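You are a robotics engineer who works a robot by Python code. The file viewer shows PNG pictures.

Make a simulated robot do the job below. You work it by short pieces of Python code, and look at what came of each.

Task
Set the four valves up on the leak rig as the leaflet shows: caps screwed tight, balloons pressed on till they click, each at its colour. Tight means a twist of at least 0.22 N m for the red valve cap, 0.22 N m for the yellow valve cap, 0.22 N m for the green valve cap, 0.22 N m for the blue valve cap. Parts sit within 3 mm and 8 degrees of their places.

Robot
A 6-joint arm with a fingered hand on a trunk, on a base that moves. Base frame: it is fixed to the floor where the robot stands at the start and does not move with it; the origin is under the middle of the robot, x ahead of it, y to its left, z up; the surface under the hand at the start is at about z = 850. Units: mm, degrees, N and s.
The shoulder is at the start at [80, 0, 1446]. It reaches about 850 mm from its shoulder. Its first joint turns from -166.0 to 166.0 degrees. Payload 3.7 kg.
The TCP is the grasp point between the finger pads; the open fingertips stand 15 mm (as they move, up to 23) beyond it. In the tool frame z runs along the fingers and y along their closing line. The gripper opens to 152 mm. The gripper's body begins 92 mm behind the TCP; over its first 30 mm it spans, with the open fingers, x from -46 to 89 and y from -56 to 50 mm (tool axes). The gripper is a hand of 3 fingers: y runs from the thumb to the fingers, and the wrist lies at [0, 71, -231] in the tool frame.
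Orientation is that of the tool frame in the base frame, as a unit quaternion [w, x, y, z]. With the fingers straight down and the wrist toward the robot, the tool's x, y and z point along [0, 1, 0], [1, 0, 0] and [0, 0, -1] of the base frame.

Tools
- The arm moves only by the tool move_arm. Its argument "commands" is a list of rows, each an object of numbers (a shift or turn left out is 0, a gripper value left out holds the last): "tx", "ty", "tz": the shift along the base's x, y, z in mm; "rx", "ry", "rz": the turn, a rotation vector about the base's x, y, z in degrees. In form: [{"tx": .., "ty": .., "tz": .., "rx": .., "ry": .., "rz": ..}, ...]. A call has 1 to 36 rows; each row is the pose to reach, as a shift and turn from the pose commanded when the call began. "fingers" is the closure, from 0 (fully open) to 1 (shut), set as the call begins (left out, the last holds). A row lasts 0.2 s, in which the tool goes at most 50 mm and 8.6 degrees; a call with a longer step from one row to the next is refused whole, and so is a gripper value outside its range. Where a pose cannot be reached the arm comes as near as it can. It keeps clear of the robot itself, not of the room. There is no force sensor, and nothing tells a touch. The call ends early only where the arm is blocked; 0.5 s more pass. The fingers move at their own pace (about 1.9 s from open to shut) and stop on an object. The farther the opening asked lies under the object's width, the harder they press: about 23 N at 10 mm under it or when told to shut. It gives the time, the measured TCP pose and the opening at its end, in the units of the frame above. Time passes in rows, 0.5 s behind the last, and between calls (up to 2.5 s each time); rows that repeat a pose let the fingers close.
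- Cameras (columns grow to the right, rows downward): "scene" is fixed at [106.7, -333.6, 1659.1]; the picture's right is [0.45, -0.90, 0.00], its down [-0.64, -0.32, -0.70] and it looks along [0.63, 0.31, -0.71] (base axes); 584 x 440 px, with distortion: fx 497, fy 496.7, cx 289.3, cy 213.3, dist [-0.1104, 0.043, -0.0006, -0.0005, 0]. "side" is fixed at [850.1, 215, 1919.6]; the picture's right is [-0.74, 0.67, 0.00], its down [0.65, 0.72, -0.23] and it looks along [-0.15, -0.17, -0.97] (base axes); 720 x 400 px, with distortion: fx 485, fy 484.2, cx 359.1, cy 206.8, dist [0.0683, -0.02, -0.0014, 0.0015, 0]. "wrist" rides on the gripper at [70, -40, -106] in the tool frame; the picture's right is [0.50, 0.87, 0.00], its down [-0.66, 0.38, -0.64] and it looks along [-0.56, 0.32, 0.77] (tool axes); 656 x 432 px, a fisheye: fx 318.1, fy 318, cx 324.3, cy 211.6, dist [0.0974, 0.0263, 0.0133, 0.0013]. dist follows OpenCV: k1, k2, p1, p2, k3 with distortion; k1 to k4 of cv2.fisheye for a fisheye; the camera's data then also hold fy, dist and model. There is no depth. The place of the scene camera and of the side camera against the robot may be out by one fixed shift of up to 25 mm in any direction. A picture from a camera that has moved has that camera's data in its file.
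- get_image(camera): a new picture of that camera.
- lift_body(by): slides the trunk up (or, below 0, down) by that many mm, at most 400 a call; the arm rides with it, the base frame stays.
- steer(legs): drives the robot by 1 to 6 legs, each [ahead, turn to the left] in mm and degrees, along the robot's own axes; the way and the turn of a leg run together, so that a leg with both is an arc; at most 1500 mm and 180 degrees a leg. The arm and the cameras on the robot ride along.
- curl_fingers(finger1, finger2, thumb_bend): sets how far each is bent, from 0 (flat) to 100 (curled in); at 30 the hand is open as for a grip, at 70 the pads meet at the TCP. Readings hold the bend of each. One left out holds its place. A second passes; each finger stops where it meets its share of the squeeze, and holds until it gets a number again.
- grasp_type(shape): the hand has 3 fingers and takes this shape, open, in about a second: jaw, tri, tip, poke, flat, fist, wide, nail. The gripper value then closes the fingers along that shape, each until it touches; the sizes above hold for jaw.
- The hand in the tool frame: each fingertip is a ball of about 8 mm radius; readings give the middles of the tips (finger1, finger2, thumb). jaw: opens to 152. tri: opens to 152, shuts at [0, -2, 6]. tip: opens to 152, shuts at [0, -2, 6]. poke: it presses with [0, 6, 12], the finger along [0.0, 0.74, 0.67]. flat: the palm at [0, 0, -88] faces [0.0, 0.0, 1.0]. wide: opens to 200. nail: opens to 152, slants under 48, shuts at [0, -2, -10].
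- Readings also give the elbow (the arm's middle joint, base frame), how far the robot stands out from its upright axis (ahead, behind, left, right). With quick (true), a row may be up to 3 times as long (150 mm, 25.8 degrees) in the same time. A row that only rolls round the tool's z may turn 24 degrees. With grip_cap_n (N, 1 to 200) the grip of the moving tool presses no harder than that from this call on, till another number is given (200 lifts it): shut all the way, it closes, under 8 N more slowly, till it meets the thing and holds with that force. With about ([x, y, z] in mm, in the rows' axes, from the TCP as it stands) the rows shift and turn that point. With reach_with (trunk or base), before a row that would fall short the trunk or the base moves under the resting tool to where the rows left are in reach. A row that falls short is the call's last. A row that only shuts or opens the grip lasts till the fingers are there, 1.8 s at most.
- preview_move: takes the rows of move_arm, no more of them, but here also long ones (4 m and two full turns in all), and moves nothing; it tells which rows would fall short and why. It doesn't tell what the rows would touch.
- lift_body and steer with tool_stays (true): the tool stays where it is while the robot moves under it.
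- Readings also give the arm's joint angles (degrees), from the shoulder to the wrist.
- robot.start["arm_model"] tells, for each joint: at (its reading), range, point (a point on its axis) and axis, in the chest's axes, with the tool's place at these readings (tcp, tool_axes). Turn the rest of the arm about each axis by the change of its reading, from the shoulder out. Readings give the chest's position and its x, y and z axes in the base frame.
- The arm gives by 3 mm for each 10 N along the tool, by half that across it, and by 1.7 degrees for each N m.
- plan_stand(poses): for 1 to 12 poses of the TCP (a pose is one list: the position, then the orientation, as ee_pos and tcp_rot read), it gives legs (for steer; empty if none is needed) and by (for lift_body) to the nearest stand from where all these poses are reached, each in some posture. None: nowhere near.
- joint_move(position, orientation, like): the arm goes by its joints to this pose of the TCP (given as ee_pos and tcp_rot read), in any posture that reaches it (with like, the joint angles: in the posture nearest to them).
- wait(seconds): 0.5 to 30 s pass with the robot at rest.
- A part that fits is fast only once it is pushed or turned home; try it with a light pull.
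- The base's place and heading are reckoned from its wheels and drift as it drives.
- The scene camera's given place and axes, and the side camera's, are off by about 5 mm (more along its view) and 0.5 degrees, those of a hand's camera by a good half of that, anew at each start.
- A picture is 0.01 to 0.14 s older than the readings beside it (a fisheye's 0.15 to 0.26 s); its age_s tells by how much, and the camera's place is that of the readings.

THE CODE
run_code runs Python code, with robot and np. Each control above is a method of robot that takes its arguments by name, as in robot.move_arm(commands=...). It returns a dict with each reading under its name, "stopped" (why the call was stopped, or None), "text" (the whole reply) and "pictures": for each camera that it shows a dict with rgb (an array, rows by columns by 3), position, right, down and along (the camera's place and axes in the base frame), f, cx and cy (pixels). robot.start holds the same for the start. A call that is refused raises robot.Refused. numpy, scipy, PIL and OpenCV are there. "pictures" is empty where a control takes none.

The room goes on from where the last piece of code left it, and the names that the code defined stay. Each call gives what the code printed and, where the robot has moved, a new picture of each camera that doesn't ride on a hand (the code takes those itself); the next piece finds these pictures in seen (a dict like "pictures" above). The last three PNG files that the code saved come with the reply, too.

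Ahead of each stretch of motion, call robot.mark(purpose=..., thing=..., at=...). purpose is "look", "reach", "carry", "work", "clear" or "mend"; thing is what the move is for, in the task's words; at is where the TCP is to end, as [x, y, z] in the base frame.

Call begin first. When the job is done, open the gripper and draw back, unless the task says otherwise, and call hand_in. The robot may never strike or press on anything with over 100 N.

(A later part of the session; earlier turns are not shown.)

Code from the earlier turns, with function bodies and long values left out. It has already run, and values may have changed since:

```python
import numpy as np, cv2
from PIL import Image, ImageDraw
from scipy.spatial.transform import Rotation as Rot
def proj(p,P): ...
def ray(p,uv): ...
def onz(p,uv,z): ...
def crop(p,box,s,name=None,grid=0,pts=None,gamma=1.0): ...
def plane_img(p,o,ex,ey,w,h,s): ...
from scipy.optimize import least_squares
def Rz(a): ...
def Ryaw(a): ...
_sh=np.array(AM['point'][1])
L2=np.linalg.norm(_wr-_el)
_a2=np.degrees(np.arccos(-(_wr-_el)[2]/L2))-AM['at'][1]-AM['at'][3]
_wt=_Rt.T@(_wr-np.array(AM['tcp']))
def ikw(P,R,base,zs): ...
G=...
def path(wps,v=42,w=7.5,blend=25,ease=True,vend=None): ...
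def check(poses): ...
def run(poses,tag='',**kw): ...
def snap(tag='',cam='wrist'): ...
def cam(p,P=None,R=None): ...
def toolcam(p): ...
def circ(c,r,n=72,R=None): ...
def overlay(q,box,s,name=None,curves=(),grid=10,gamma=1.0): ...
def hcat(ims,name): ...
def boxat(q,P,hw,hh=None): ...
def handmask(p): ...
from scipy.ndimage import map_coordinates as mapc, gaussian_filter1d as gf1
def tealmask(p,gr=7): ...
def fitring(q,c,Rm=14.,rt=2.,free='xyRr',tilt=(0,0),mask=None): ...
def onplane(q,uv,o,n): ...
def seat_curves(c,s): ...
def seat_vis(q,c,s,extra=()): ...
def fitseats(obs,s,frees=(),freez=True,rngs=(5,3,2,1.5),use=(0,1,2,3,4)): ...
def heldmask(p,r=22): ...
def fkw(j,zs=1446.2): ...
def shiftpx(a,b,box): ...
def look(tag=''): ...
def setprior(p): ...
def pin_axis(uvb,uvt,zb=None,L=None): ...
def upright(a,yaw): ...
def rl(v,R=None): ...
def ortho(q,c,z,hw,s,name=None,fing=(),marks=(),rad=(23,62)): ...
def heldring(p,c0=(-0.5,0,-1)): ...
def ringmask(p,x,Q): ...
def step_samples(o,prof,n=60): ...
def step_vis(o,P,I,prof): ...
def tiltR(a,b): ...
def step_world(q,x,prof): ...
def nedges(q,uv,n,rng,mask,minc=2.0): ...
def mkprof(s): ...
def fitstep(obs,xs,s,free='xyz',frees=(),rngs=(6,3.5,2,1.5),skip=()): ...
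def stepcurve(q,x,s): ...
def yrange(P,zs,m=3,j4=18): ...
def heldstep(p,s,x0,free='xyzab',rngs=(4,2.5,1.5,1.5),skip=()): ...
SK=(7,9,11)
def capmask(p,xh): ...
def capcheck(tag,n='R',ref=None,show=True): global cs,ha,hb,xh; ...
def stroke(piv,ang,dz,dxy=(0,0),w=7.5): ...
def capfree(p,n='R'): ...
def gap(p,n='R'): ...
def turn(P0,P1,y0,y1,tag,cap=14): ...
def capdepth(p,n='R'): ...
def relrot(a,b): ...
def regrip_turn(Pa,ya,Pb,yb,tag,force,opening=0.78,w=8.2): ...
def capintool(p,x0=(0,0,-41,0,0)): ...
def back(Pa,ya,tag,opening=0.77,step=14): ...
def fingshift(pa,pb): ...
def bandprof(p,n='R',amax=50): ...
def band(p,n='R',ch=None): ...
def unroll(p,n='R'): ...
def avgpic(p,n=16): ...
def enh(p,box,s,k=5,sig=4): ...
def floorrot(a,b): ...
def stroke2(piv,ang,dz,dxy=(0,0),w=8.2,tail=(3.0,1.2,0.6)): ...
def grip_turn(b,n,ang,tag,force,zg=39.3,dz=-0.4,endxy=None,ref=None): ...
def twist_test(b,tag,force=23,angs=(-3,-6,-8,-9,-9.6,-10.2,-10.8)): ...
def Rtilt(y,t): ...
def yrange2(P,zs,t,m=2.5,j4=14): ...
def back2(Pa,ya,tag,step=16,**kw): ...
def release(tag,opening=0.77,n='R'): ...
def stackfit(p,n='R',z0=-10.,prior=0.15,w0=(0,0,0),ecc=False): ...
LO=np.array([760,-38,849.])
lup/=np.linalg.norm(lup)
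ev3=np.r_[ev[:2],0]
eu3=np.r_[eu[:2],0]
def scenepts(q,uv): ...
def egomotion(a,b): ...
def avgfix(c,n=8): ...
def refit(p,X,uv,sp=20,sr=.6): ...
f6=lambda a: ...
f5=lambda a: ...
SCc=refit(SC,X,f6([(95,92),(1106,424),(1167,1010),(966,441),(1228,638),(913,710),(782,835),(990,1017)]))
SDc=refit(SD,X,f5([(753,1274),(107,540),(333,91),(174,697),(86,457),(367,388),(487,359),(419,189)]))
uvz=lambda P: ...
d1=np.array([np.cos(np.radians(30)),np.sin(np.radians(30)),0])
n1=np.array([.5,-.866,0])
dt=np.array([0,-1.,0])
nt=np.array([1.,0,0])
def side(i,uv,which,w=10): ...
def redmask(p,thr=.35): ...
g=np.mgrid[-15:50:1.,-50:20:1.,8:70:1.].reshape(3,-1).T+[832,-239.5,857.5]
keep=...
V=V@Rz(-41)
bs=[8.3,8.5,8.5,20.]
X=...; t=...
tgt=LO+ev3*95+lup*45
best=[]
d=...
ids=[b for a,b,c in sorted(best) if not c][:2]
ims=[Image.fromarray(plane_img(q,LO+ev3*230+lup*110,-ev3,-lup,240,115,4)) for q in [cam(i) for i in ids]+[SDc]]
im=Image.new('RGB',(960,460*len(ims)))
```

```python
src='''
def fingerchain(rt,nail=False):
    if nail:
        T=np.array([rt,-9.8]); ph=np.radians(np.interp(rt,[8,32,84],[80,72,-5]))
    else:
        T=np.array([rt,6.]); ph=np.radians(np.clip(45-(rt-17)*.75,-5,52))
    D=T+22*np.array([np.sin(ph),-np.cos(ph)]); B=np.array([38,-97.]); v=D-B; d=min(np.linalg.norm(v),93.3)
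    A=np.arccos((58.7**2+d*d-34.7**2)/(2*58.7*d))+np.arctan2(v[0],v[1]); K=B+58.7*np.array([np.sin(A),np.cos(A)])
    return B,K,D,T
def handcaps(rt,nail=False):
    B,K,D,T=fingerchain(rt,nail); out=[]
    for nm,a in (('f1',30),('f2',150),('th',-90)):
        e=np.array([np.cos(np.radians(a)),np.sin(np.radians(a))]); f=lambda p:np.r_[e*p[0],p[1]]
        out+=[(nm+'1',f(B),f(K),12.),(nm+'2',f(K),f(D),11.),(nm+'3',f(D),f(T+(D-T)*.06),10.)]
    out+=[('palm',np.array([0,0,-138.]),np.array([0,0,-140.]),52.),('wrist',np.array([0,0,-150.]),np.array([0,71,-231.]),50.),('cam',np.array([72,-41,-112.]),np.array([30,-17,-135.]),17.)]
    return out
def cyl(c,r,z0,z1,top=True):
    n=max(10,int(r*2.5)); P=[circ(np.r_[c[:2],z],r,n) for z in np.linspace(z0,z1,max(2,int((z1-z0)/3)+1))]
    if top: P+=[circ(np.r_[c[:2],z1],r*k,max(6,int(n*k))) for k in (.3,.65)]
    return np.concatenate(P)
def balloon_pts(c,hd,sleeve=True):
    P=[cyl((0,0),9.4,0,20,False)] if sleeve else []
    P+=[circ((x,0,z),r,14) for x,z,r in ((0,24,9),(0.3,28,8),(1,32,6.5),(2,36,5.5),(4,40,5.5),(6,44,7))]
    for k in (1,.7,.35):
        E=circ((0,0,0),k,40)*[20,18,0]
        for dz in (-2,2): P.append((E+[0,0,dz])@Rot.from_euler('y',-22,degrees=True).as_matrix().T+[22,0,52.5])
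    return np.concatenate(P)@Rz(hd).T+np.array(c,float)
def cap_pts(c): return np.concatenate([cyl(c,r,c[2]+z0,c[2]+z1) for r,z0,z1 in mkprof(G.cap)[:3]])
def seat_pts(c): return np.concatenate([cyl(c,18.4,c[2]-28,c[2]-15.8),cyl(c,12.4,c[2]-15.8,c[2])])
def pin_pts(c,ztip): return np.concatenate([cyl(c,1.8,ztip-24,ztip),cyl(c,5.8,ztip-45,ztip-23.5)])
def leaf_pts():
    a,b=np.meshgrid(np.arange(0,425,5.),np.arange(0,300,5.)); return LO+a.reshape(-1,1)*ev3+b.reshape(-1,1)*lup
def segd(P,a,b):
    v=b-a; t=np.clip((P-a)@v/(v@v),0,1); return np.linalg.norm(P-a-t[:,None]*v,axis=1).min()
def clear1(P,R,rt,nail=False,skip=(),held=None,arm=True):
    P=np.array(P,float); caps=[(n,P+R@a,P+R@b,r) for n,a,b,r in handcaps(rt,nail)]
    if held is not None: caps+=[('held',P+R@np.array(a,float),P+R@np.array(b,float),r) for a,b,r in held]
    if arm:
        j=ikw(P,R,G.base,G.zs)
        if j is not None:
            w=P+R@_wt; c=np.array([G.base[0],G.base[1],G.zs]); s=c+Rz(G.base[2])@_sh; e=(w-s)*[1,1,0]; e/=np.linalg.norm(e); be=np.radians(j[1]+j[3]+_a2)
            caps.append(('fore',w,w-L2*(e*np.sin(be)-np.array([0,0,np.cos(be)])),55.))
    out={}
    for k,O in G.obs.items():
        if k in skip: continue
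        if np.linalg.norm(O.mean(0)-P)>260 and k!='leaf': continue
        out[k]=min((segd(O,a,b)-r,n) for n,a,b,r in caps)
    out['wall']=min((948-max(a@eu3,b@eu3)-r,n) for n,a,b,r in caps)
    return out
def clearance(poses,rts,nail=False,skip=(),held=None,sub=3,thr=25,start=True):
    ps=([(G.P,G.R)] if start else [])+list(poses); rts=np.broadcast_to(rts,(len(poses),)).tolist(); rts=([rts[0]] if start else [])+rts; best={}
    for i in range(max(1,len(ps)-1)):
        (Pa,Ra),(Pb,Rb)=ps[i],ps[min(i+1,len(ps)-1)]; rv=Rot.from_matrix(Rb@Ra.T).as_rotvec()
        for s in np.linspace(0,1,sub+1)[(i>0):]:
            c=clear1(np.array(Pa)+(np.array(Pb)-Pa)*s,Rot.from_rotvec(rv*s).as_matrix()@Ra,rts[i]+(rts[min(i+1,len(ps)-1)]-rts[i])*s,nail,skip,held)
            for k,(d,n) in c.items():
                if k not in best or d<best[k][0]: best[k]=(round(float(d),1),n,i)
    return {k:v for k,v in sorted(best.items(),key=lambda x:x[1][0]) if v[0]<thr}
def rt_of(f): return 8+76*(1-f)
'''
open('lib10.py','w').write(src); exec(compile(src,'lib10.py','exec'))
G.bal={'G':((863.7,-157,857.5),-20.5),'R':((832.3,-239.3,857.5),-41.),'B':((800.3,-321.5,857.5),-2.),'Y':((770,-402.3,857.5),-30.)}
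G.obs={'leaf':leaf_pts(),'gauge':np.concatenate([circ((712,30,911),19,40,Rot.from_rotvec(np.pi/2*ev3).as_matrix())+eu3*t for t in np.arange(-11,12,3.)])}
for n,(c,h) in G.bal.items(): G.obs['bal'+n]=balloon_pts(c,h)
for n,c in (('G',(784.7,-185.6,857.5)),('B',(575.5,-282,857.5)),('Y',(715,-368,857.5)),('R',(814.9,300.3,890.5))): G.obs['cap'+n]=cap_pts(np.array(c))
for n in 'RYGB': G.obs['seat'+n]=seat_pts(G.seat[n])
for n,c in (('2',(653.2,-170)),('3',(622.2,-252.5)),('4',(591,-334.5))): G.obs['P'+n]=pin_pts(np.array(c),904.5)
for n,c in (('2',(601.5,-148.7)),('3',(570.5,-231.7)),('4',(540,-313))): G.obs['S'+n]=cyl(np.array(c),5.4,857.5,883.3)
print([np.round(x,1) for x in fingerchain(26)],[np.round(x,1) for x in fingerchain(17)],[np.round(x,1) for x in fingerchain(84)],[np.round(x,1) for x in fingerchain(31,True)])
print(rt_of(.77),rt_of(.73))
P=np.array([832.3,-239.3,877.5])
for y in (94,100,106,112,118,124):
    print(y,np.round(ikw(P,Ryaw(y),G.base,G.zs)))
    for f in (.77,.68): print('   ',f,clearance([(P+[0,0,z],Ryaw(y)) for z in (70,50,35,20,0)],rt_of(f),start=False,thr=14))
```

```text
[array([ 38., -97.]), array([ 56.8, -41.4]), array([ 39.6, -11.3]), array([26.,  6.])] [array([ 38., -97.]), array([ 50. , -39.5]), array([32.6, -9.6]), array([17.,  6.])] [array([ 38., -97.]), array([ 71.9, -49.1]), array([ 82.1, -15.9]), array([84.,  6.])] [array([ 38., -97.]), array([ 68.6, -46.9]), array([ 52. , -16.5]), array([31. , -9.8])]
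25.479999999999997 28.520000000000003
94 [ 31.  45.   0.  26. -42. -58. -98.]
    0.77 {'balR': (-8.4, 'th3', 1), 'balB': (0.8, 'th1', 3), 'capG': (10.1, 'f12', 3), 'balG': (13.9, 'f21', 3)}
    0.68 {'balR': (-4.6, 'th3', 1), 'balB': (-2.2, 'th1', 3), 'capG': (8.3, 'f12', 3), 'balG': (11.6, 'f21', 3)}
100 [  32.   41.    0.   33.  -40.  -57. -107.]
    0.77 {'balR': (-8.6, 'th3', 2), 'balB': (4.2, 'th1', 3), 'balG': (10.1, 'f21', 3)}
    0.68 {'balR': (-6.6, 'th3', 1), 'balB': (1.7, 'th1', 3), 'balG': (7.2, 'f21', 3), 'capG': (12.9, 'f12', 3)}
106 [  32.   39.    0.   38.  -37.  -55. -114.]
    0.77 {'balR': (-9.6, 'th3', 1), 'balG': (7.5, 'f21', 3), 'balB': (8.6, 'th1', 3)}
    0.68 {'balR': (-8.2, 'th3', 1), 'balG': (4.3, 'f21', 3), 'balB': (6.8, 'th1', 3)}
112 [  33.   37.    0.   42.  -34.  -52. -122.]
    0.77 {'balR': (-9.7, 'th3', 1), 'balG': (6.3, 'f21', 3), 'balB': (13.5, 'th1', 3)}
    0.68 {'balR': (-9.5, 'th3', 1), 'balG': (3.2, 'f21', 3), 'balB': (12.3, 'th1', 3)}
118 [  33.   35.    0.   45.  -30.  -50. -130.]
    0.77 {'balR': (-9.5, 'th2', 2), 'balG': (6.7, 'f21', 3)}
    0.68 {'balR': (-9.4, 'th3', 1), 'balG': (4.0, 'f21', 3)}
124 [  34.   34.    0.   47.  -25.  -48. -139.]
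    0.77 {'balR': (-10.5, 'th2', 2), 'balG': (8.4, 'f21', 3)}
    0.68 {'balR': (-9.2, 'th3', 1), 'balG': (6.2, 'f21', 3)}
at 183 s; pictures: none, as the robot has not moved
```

```python
def slant(P,R,d,z1,z0,top=70):
    return [(P+np.r_[d*np.clip((z-z0)/(z1-z0),0,1),z],R) for z in sorted({top,50,35,z1,(z0+z1)/2,z0,0},reverse=True)]
def minc(c): return min([v[0] for v in c.values()]+[25])
def search(P,yaws,fs,hd,top=70,skip=()):
    keep=G.obs; G.obs={k:v for k,v in keep.items() if np.linalg.norm(v-P,axis=1).min()<135}; res=[]
    if 'leaf' in G.obs: L=G.obs['leaf']; G.obs['leaf']=L[np.linalg.norm(L[:,:2]-P[:2],axis=1)<190]
    try:
        for y in yaws:
            for f in fs:
                for al,m,z1,z0 in [(hd+a,m,z1,z0) for a in (-25,0,25) for m in (10,14,18) for z1,z0 in ((30,10),(25,0))]+[(hd+180+a,m,z1,z0) for a in (-30,0,30) for m in (16,24) for z1,z0 in ((30,5),(15,0))]:
                    d=m*np.array([np.cos(np.radians(al)),np.sin(np.radians(al))]); c=clearance(slant(P,Ryaw(y),d,z1,z0,top),rt_of(f),start=False,sub=2,skip=skip)
                    res.append((minc(c),y,f,round(al),m,z1,z0,{k:v[0] for k,v in c.items() if v[0]<12}))
    finally: G.obs=keep
    res.sort(key=lambda r:-r[0])
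    for r in res[:8]: print(r)
import time; t=time.time()
search(P,(102,106,110),(.76,.72),-41); print(time.time()-t)
```

```text
(3.6, 106, 0.72, 169, 24, 15, 0, {'balR': 3.6, 'balG': 5.6, 'balB': 5.9})
(3.3, 102, 0.72, 169, 24, 15, 0, {'balB': 3.3, 'balR': 5.3, 'balG': 7.3})
(2.9, 102, 0.76, 169, 24, 15, 0, {'balR': 2.9, 'balB': 4.4, 'balG': 8.7})
(2.4, 102, 0.72, 169, 24, 30, 5, {'balR': 2.4, 'balB': 4.3, 'balG': 7.3})
(2.3, 106, 0.76, 169, 24, 15, 0, {'balR': 2.3, 'balB': 6.8, 'balG': 7.1})
(1.6, 110, 0.72, 169, 24, 15, 0, {'balR': 1.6, 'balG': 4.6, 'balB': 8.6})
(1.1, 102, 0.76, 169, 24, 30, 5, {'balR': 1.1, 'balB': 5.4, 'balG': 8.7})
(0.4, 102, 0.72, 169, 16, 15, 0, {'balR': 0.4, 'balB': 3.8, 'balG': 7.3})
5.424810886383057
at 183 s; pictures: none, as the robot has not moved
```

```python
def search2(P,yaws,fs,als,ms=(26,32),zz=((10,0),(18,0)),top=70,skip=(),n=6):
    keep=G.obs; G.obs={k:v for k,v in keep.items() if np.linalg.norm(v-P,axis=1).min()<150}; res=[]
    if 'leaf' in G.obs: L=G.obs['leaf']; G.obs['leaf']=L[np.linalg.norm(L[:,:2]-P[:2],axis=1)<190]
    try:
        for y in yaws:
            for f in fs:
                for al in als:
                    for m in ms:
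                        for z1,z0 in zz:
                            d=m*np.array([np.cos(np.radians(al)),np.sin(np.radians(al))]); c=clearance(slant(P,Ryaw(y),d,z1,z0,top),rt_of(f),start=False,sub=3,skip=skip)
                            res.append((minc(c),y,f,round(al),m,z1,z0,{k:v for k,v in c.items() if v[0]<12}))
    finally: G.obs=keep
    res.sort(key=lambda r:-r[0])
    for r in res[:n]: print(r)
P=np.array([832.3,-239.3,879])
search2(P,(103,106,109),(.74,.72,.70),(150,160,170,180),ms=(26,32,38))
```

```text
(5.0, 106, 0.7, 170, 26, 10, 0, {'balR': (5.0, 'th2', 4), 'balB': (5.0, 'th1', 4), 'balG': (5.6, 'f21', 4)})
(5.0, 106, 0.7, 180, 26, 18, 0, {'balR': (5.0, 'f23', 3), 'balB': (5.1, 'th2', 3), 'balG': (5.6, 'f21', 4)})
(4.8, 109, 0.7, 180, 38, 18, 0, {'balR': (4.8, 'th2', 4), 'balG': (5.0, 'f21', 4), 'balB': (5.2, 'th2', 3)})
(4.7, 106, 0.72, 170, 38, 10, 0, {'balR': (4.7, 'th2', 4), 'balB': (4.7, 'th1', 4), 'balG': (6.2, 'f21', 4)})
(4.6, 106, 0.7, 170, 38, 18, 0, {'balR': (4.6, 'th2', 4), 'balG': (5.6, 'f21', 4), 'balB': (5.7, 'th1', 4)})
(4.5, 106, 0.72, 170, 32, 10, 0, {'balR': (4.5, 'th2', 4), 'balB': (5.0, 'th1', 4), 'balG': (6.2, 'f21', 4)})
at 183 s; pictures: none, as the robot has not moved
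```

```python
dirv=lambda a:np.array([np.cos(np.radians(a)),np.sin(np.radians(a)),0])
Pb=np.array([832.3,-239.3,879]); Pa=Pb+28*dirv(172)+[0,0,50]
wps=[(G.P+[0,0,56],118),((752,170,992),122),((700,-30,992),112),((760,-200,985),106),(Pa+[0,0,45],106),(Pa,106)]
ps=path(wps,blend=22); print(len(ps),check(ps)); c=clearance(ps,rt_of(.71),thr=40); print(c)
```

```text
18 [21. 12.  9.  7.  6.  6.  6.  7.  9. 11. 15. 18. 22. 25. 30. 36. 42. 44.]
{'capR': (7.9, 'f13', 0), 'balR': (14.6, 'th3', 17), 'seatR': (21.1, 'f13', 0), 'capG': (28.2, 'f13', 17), 'balB': (29.6, 'th2', 17)}
at 183 s; pictures: none, as the robot has not moved
```

```python
robot.mark(purpose='reach',thing='red balloon',at=Pb.tolist())
run(ps,'to balR',fingers=0.71); p=look('over balR'); q=cam(p)
G.bs=[9.3,9.2,9.35,19.]
X,t,e=fitstep([(q,tealmask(p))],[[832.3,-239.3,857.5,0,0]],G.bs,free='xy',skip=(4,),rngs=(5,3,2,1.5)); print(X,e)
overlay(q,(0,0,656,432),2,'a.png',[G.obs['balR'][::3],G.obs['balG'][::3],G.obs['balB'][::3]],grid=50,gamma=.8)
overlay(q,boxat(q,(838,-245,885),65),8,'b.png',[stepcurve(q,X[0],G.bs)],gamma=.7)
```

```text
to balR t=187.2 cmd=[ 804.6 -235.4  929. ] yaw=106.0 meas-cmd=[ 1.5 -4.9 -1.2] drot=[0.18, 0.37, 0.21] open=44.7 stopped=None
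    j [33.3, 30.4, 0.0, 64.9, -30.8, -69.5, -127.7] tips [[25.3, 15.0, 5.6], [-26.3, 14.6, 6.0], [-0.1, -29.9, 5.3]] bend [58.0, 58.0, 58.0] zs 1447.0
   rest rd-cmd [ 1.43 -2.9  -0.6 ] [0.18 0.37 0.21] fk-cmd [ 2.26 -3.25 -0.83] open 44.7 [[25.3, 15.0, 5.6], [-26.3, 14.6, 6.0], [-0.1, -29.9, 5.3]]
pic 87 wrist over balR
[[ 831.78 -234.28  857.5     0.      0.  ]] (0.2, 54)
at 188 s; pictures: scene, side, a.png, b.png
```

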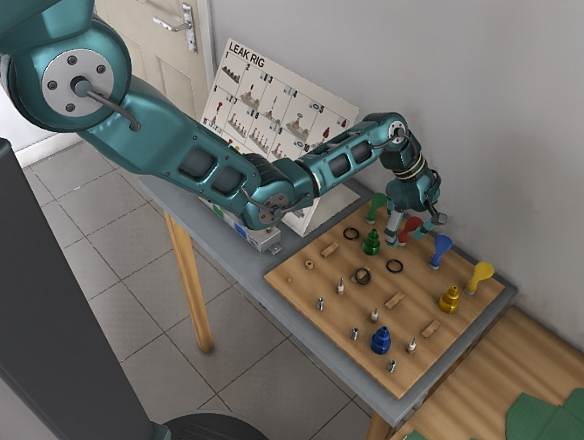

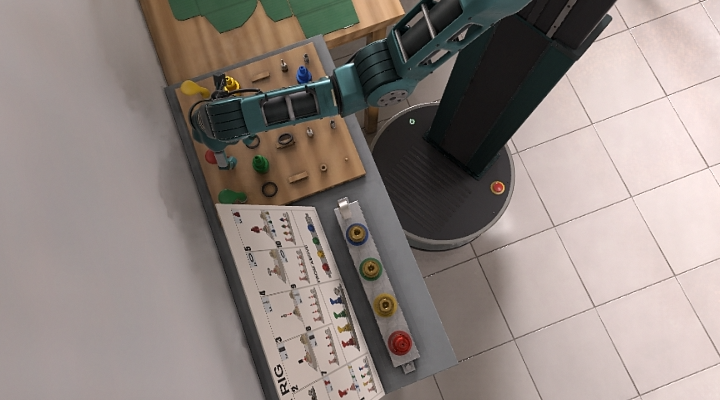

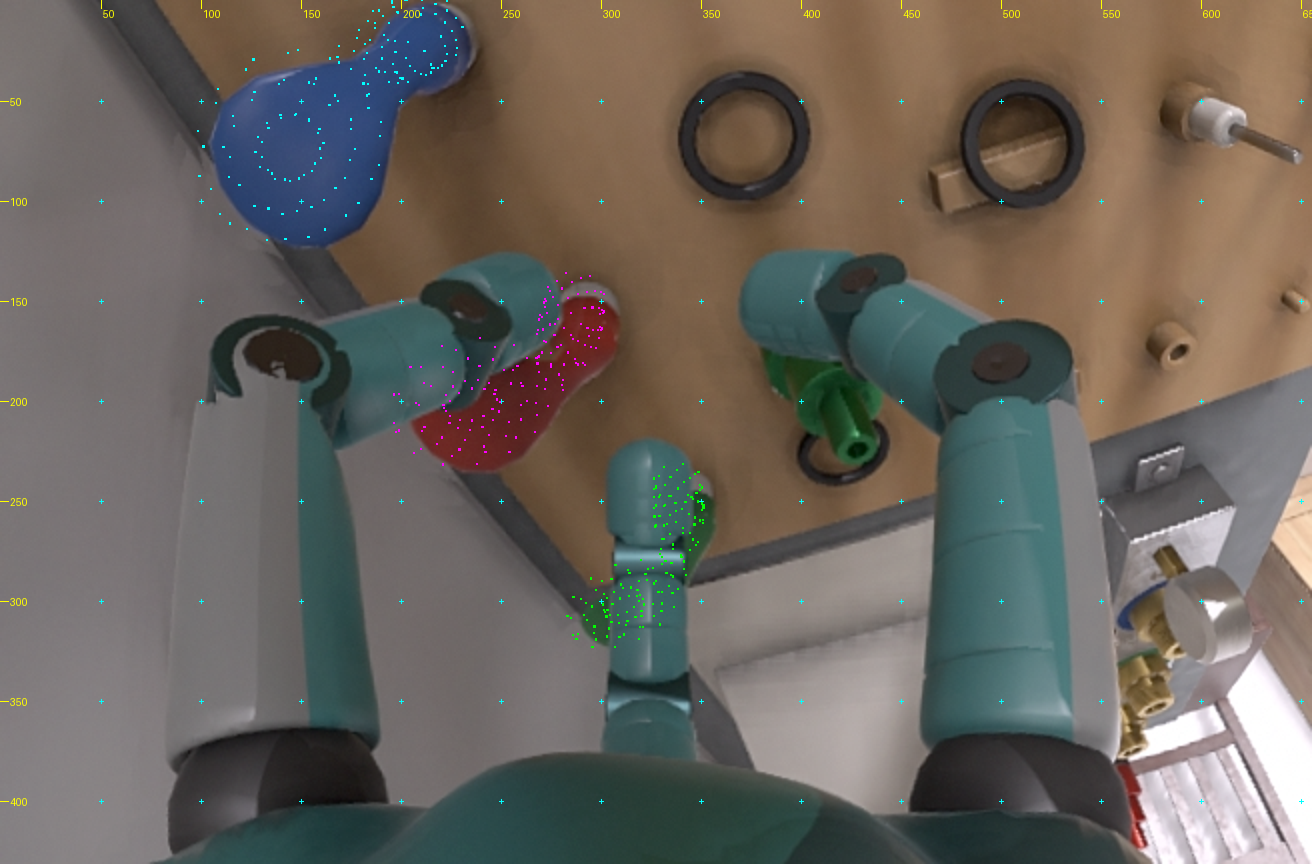

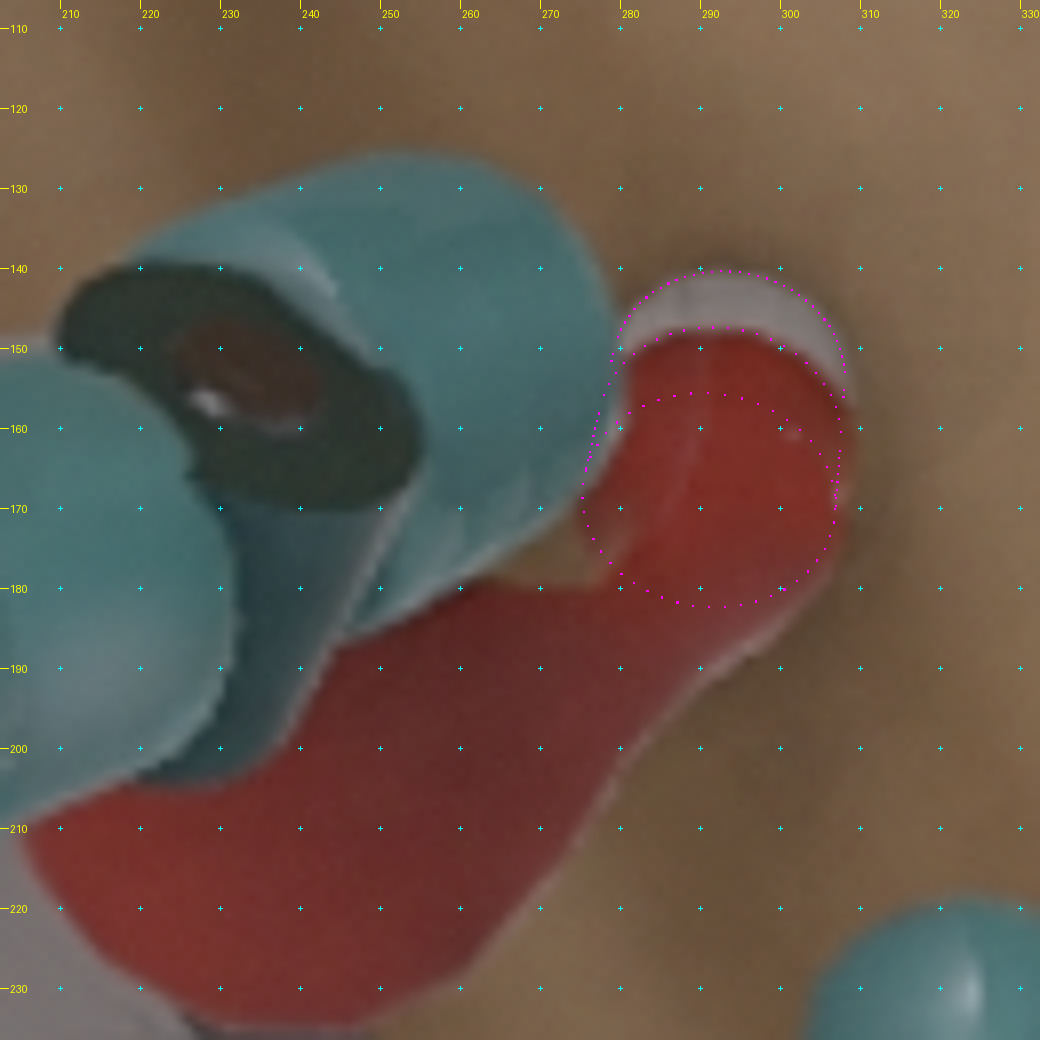

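```python
p=snap('over balR rest'); q=cam(p)
X,t,e=fitstep([(q,tealmask(p))],[[831.8,-235,857.5,0,0]],G.bs,free='xy',skip=(4,),rngs=(5,3,2,1.5)); print(X,e)
print('ringB',fitring(q,np.array([762.7,-243,860.]),15.4,2.42,free='xy'),fitring(q,np.array([762.7,-243,860.]),15.4,2.42,free='xyz'))
print('capG',fitstep([(q,tealmask(p))],[[784.7,-182,857.5,0,0]],G.cap,free='xy',skip=SK,rngs=(5,3,2,1.5))[::2])
print('balB',fitstep([(q,tealmask(p))],[[800.3,-318,857.5,0,0]],G.bs,free='xy',skip=(4,),rngs=(5,3,2,1.5))[::2])
d=X[0,:3]-[832.3,-239.3,857.5]
overlay(q,(0,0,656,432),2,'a.png',[G.obs['balR'][::2]+d,G.obs['balG'][::2]+d,G.obs['balB'][::2]+d],grid=50,gamma=.8)
```

```text
pic 88 wrist over balR rest
[[ 831.74 -234.24  857.5     0.      0.  ]] (0.19, 59)
ringB (array([ 761.03, -242.31,  860.  ,   15.4 ,    2.42,    0.  ,    0.  ]), 0.36600299423902843, 144) (array([ 760.91, -242.93,  862.2 ,   15.4 ,    2.42,    0.  ,    0.  ]), 0.13906157631138075, 144)
capG (array([[ 783.97, -180.03,  857.5 ,    0.  ,    0.  ]]), (0.5, 104))
balB (array([[ 799.31, -316.68,  857.5 ,    0.  ,    0.  ]]), (0.41, 55))
at 188 s; pictures: a.png
```

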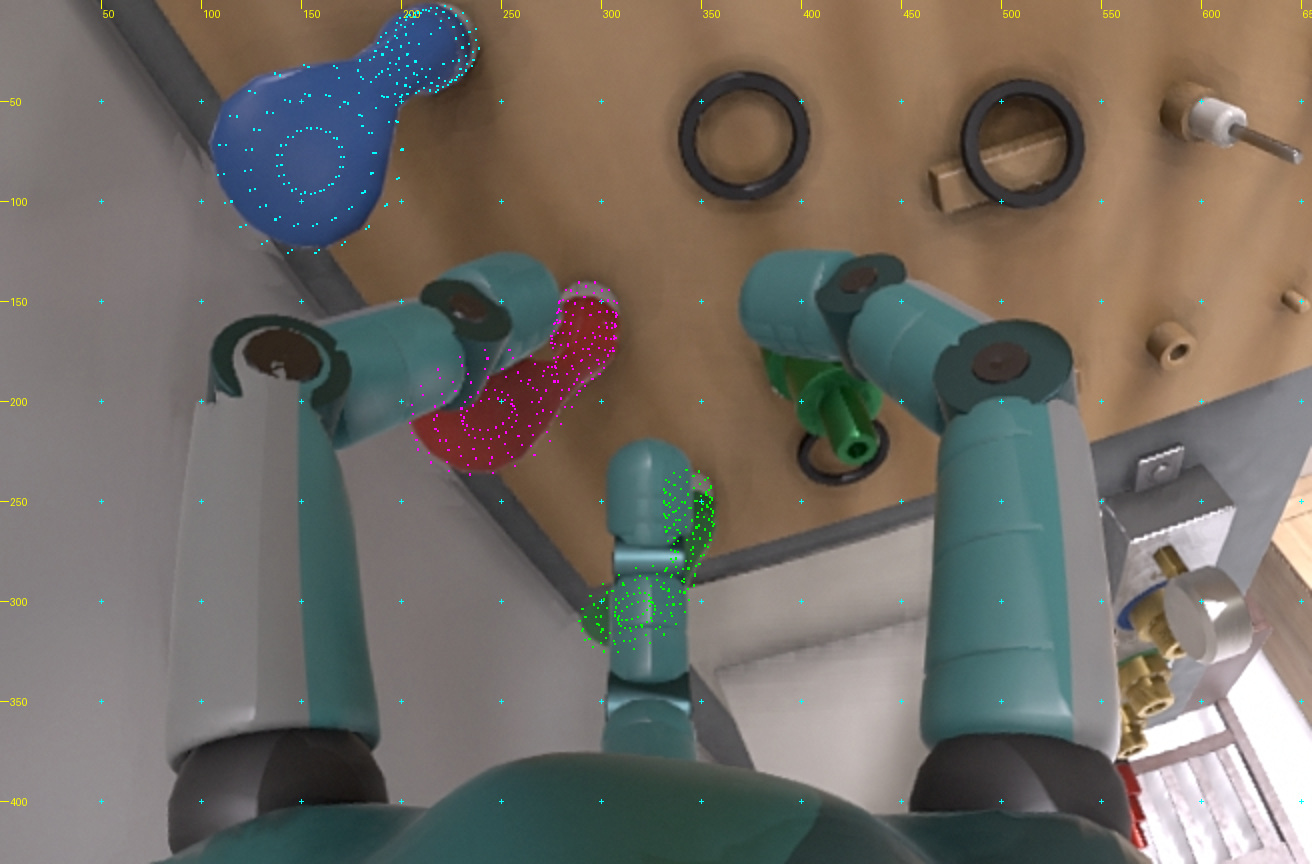

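```python
d=np.array([-1.2,3.5,1.3]); Pg=Pb+d
ps=path([(Pg+28*dirv(172)+[0,0,9],106),(Pg,106)],v=16,blend=9); print(len(ps),clearance([(P-d,R) for P,R in ps],rt_of(.71),start=False,thr=12))
run(ps,'at balR'); p=look('at balR'); q=cam(p)
X,t,e=fitstep([(q,tealmask(p))],[[831,-235.8,858.8,0,0]],G.bs,free='xy',skip=(4,),rngs=(6,3,2,1.5)); print(X,e,X[0,:3]-G.P)
print('ringB',fitring(q,np.array([761.5,-243.5,861.5]),15.4,2.42,free='xyz'))
overlay(q,(0,0,656,432),2,'a.png',[],grid=50,gamma=.8)
overlay(q,(230,120,410,280),6,'b.png',[stepcurve(q,X[0],G.bs)],gamma=.7)
```

```text
6 {'balB': (4.5, 'th1', 3), 'balR': (5.1, 'th2', 3), 'balG': (5.9, 'f21', 4)}
at balR t=189.2 cmd=[ 831.1 -235.8  880.3] yaw=106.0 meas-cmd=[ 0.2 -2.6  0.6] drot=[0.18, 0.37, 0.21] open=44.7 stopped=None
    j [31.8, 38.9, 0.0, 38.2, -36.6, -55.1, -115.0] tips [[25.3, 15.0, 5.6], [-26.3, 14.6, 6.0], [-0.1, -29.9, 5.3]] bend [58.0, 58.0, 58.0] zs 1447.0
   rest rd-cmd [ 0.1 -2.9  0.7] [0.18 0.37 0.21] fk-cmd [ 1.35 -1.69 -0.28] open 44.7 [[25.3, 15.0, 5.6], [-26.3, 14.6, 6.0], [-0.1, -29.9, 5.3]]
pic 89 wrist at balR
[[ 830.8  -235.69  858.8     0.      0.  ]] (0.28, 72) [ -0.3    0.11 -21.5 ]
ringB (array([ 760.8 , -244.11,  862.01,   15.4 ,    2.42,    0.  ,    0.  ]), 0.21573172962366732, 143)
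at 190 s; pictures: scene, side, a.png, b.png
```

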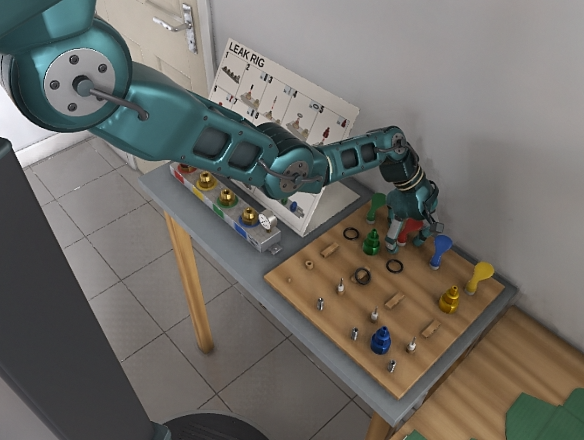

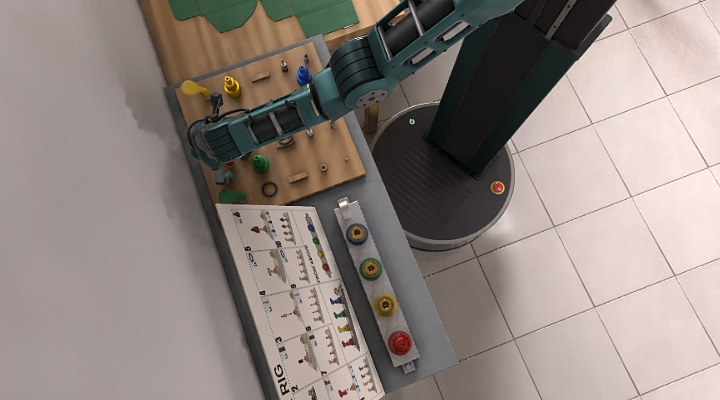

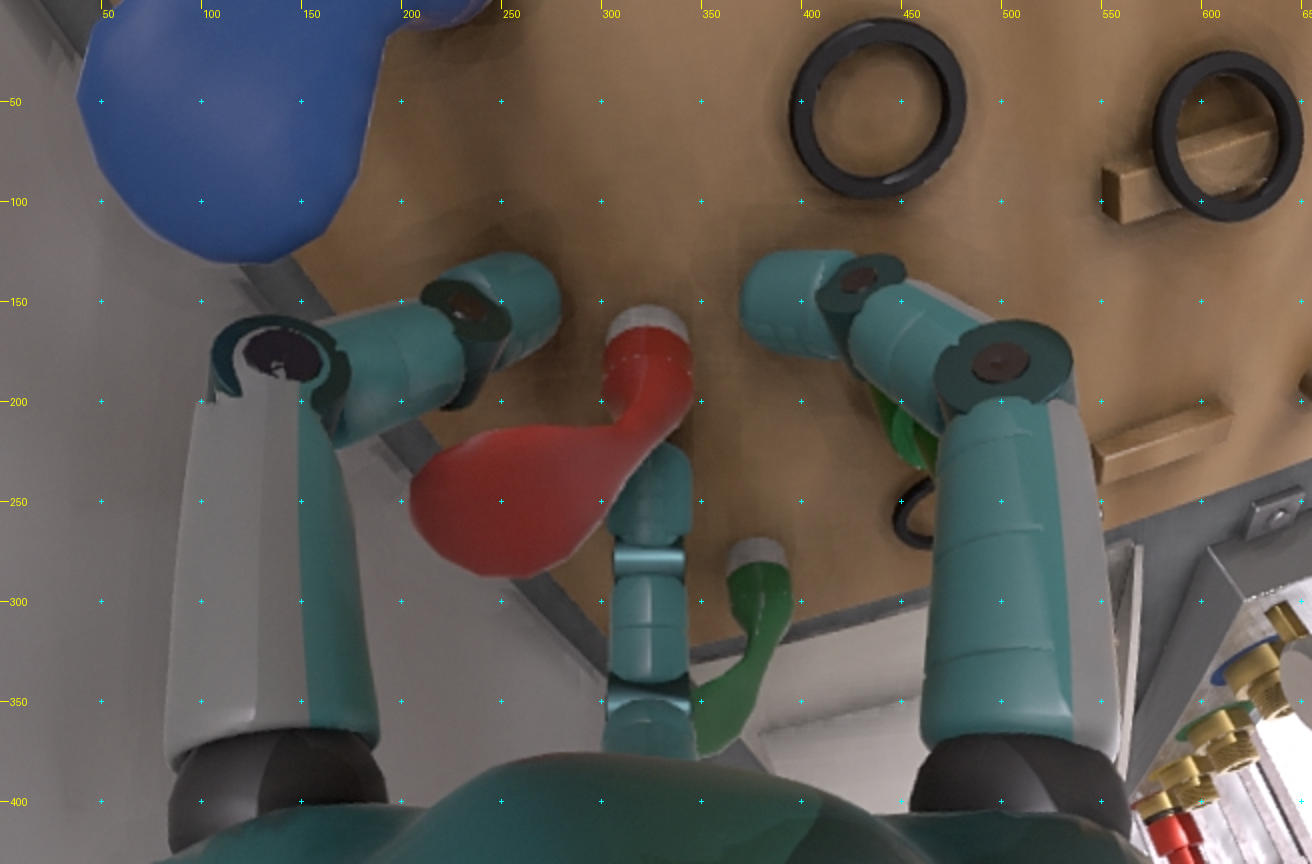

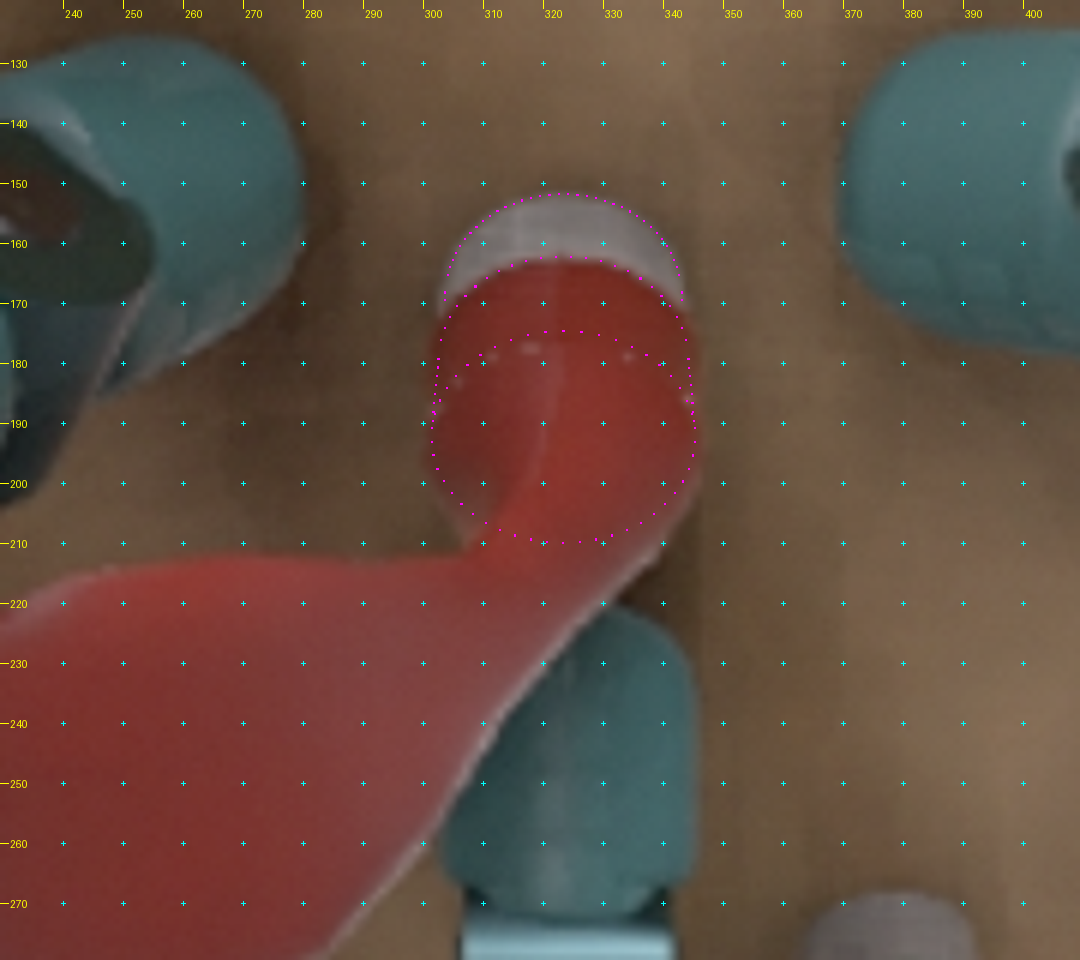

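```python
G.balref={'R':89}
run([(G.P.copy(),G.R.copy())],'grip balR',fingers=1.0,grip_cap_n=7); p=snap('grip balR'); q=cam(p)
hcat([crop(G.pics[i],(195,135,385,300),3.8,gamma=.7,grid=20) for i in (89,p['id'])],'a.png')
```

```text
grip balR t=192.0 cmd=[ 831.1 -235.8  880.3] yaw=106.0 meas-cmd=[-0.1 -2.9  0.7] drot=[0.28, 0.5, 0.21] open=17.2 stopped=None
    j [31.9, 39.1, 0.0, 38.0, -36.6, -55.1, -115.0] tips [[12.9, 6.8, 5.5], [-13.6, 8.9, 5.4], [-0.1, -15.7, 5.7]] bend [67.0, 66.0, 65.0] zs 1447.0
pic 90 wrist grip balR
at 192 s; pictures: scene, side, a.png
```

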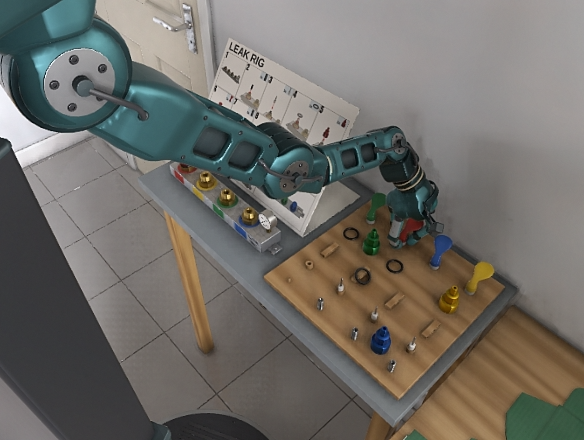

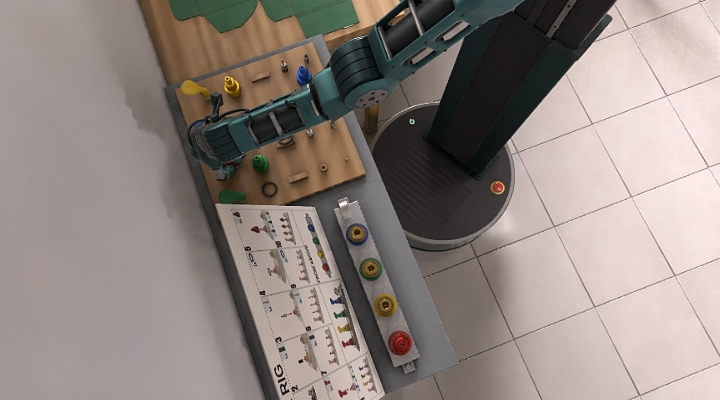

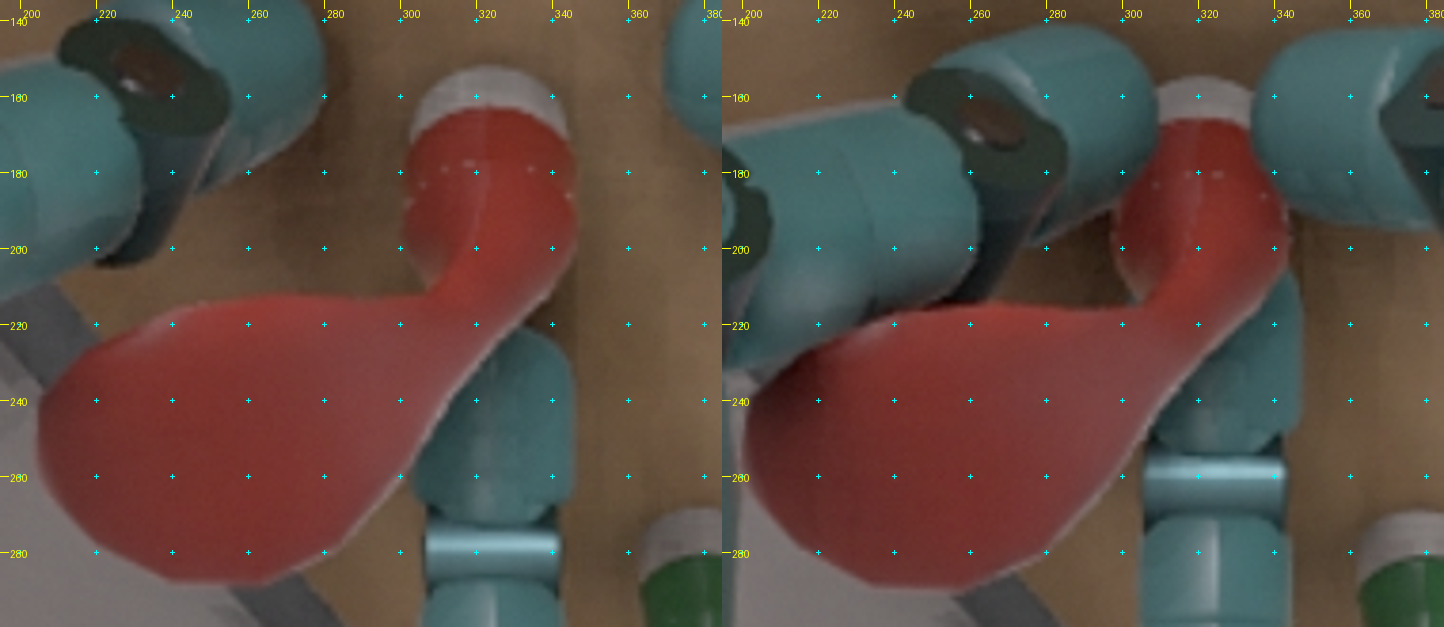

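```python
src='''
def colmask(p,n):
    a=cv2.GaussianBlur(p['rgb'],(0,0),.7).astype(float); r,g,b=a[...,0],a[...,1],a[...,2]; s=a.max(2)+8
    return {'R':(r-np.maximum(g,b))/s>.36,'G':(g-np.maximum(r,b))/s>.2,'B':(b-np.maximum(r,g))/s>.22,'Y':((g-b)/s>.42)&(g/r.clip(1)>.72)}[n]
def bal_template(p,c,hd,n):
    """edge points of a standing balloon as 3D points in its own frame (base centre, axes of the base frame)"""
    q=cam(p); m=colmask(p,n).astype(np.uint8); m=cv2.morphologyEx(m,cv2.MORPH_CLOSE,np.ones((5,5),np.uint8)); M=balloon_pts(c,hd)
    h=np.zeros_like(m); cv2.fillConvexPoly(h,cv2.convexHull(proj(q,M).round().astype(np.int32)),1); m&=cv2.dilate(h,np.ones((13,13),np.uint8))
    C=max(cv2.findContours(m,cv2.RETR_EXTERNAL,cv2.CHAIN_APPROX_NONE)[0],key=len)[:,0].astype(float); C=gf1(C,2,axis=0,mode='wrap')[::2]
    for rng in (4,2):
        t=np.roll(C,-1,0)-np.roll(C,1,0); t/=np.linalg.norm(t,axis=1)[:,None]; nn=np.c_[t[:,1],-t[:,0]]
        E,ok=nedges(q,C,nn,rng,np.zeros(m.shape,bool)); C=np.where(ok[:,None],E,C); C0=C.copy(); C=gf1(C,1,axis=0,mode='wrap')
    d=ray(q,C); o=q['position']; W=M-o; dep=W@d.T; dist=np.linalg.norm(W,axis=1)[:,None]**2-dep**2
    wgt=np.exp(-(dist-dist.min(0))/3.); X=o+d*((wgt*dep).sum(0)/wgt.sum(0))[:,None]-c; N=nn
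    a0=np.arctan2(*(o-c)[1::-1]); A=a0+np.radians(np.linspace(-70,70,29)); B=np.c_[9.3*np.cos(A),9.3*np.sin(A),0*A]; uv=proj(q,B+c); t=np.gradient(uv,axis=0); t/=np.linalg.norm(t,axis=1)[:,None]; nb=np.c_[t[:,1],-t[:,0]]
    okm=ok&(X[:,2]>17); S=B+[0,0,9.2]
    Xs=[X[okm]]; Ns=[N[okm]]
    for Bq in (B,S):
        E,k=nedges(q,proj(q,Bq+c),nb,2,tealmask(p)); Xs.append(np.array([onz(q,e,c[2]+Bq[0,2]) for e in E[k]])-c); Ns.append(nb[k])
    return dict(X=np.concatenate(Xs),N=np.concatenate(Ns),b=(c-p['cmdP'])@p['cmdR'],R=p['cmdR'].copy(),hd=hd,x=np.zeros(6))
def bal_track(p,T,rngs=(7,4,2.5,1.5)):
    """pose of the held balloon in the tool: base point, down axis, head direction"""
    q=cam(p,np.zeros(3),T['R']); b0=T['R']@T['b']; piv=np.array([0,0,15.]); x=T['x'].copy(); msk=np.zeros(p['rgb'].shape[:2],bool); tm=tealmask(p,3)
    f=lambda x,X:b0+piv+x[:3]+Rot.from_rotvec(np.radians(x[3:])).apply(X-piv)
    for rng in rngs:
        uv=proj(q,f(x,T['X'])); E,ok=nedges(q,uv,T['N'],rng,msk); ij=uv.round().astype(int); ok&=~(tm[ij[:,1],ij[:,0]]&(T['X'][:,2]<24))
        o=least_squares(lambda x:np.r_[np.einsum('ni,ni->n',proj(q,f(x,T['X']))-E,T['N'])[ok],x[2]/1.,x[5]/4.],x,loss='cauchy',f_scale=.5 if rng<3 else 1.5); x=o.x
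    T['x']=x; Q=Rot.from_rotvec(np.radians(x[3:])).as_matrix()
    print(' balloon in hand: shift',np.round(x[:3],2),'turn',np.round(x[3:],1),'fit',round(float(np.median(np.abs(o.fun))),2),int(ok.sum()))
    return f(x,np.zeros((1,3)))[0]@T['R'],(Q@[0,0,-1.])@T['R'],(Q@dirv(T['hd']))@T['R'],q,f(x,T['X'])
'''
open('lib11.py','w').write(src); exec(compile(src,'lib11.py','exec'))
TB=bal_template(G.pics[89],X[0,:3],-41,'R'); print(len(TB['X']))
bal_track(G.pics[89],TB); b,a,h,qq,Xp=bal_track(G.pics[90],TB); print(b,a,h)
overlay(qq,(195,135,385,300),6,'a.png',[Xp],gamma=.7)
top=np.array([814.9,300.3,951.5]); Ph=top+[0,0,21.5+13]
wps=[(G.P+[0,0,45],106),(G.P+[-25,5,105],107),((715,-50,1005),114),((755,170,1005),123),(Ph+[-4,-10,14],126),(Ph,126)]
ps=path(wps,blend=25); print(len(ps),check(ps)); print(clearance(ps,17,skip=('balR',),held=[((0,0,12),(0,0,0),9.5),(tuple(h*22+[0,0,-32]),tuple(h*23+[0,0,-32]),19)],thr=40))
```

```text
213
 balloon in hand: shift [-0.03 -0.02  0.06] turn [ 0. -0. -0.] fit 0.05 212
 balloon in hand: shift [ 1.5 -0.2  0.9] turn [-0.   0.2 -2.2] fit 0.18 177
[-1.07 -0.4  20.6 ] [0. 0. 1.] [-0.51 -0.86  0.  ]
18 [47. 44. 36. 30. 25. 21. 17. 13. 11.  9.  7.  6.  5.  6.  8. 11. 15. 18.]
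{'balG': (11.2, 'f21', 0), 'capR': (13.2, 'held', 17), 'balB': (15.2, 'th1', 0), 'capG': (18.0, 'f12', 0), 'wall': (35.2, 'palm', 0)}
at 192 s; pictures: a.png
```

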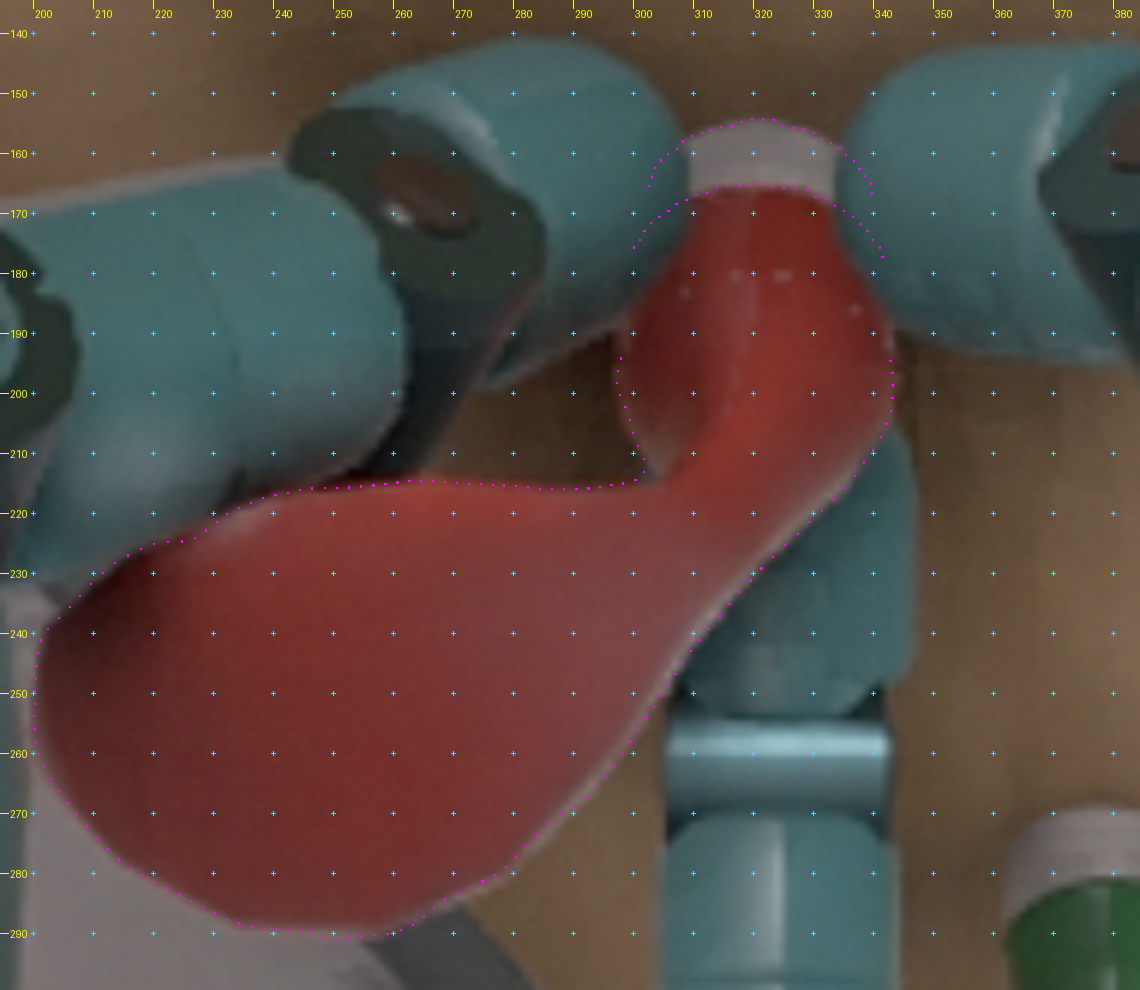

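```python
wps[-1]=(Ph,128); wps[-2]=(Ph+[-4,-10,14],128); ps=path(wps,blend=25)
robot.mark(purpose='carry',thing='red balloon',at=[814.9,300.3,954])
G.obs.pop('balR'); run(ps,'balR to cap',fingers=1.0,grip_cap_n=23); p=look('balR hover'); q=cam(p)
b,a,h,qq,Xp=bal_track(p,TB); print(b,np.degrees(a[:2]),np.degrees(np.arctan2(*(G.R@h)[1::-1])))
overlay(qq,(0,0,656,432),2,'a.png',[Xp],gamma=.8)
overlay(q,(260,50,390,230),6,'b.png',[stepcurve(q,[814.9,300.3,890.6,0,0],G.cap)],gamma=.7)
```

```text
balR to cap t=196.7 cmd=[814.9 300.3 986. ] yaw=128.0 meas-cmd=[ 1.5 -4.  -1.2] drot=[-0.15, 0.43, -0.19] open=17.2 stopped=None
    j [-30.9, 42.0, 0.0, 55.5, -40.2, -96.3, -94.6] tips [[10.8, 5.5, 4.5], [-13.6, 8.9, 5.4], [-0.3, -15.0, 5.0]] bend [69.0, 66.0, 65.0] zs 1447.0
   rest rd-cmd [ 1.1 -3.2 -0.3] [-0.15  0.43 -0.19] fk-cmd [ 1.93 -2.58  0.13] open 16.6 [[10.8, 5.5, 4.5], [-13.6, 8.9, 5.4], [-0.3, -15.0, 5.0]]
pic 91 wrist balR hover
 balloon in hand: shift [ 3.14 -0.13  1.13] turn [ 0.   1.6 -3.8] fit 0.41 153
[-2.32 -0.66 20.37] [1.52 0.5 ] -22.834979159965027
at 197 s; pictures: scene, side, a.png, b.png
```

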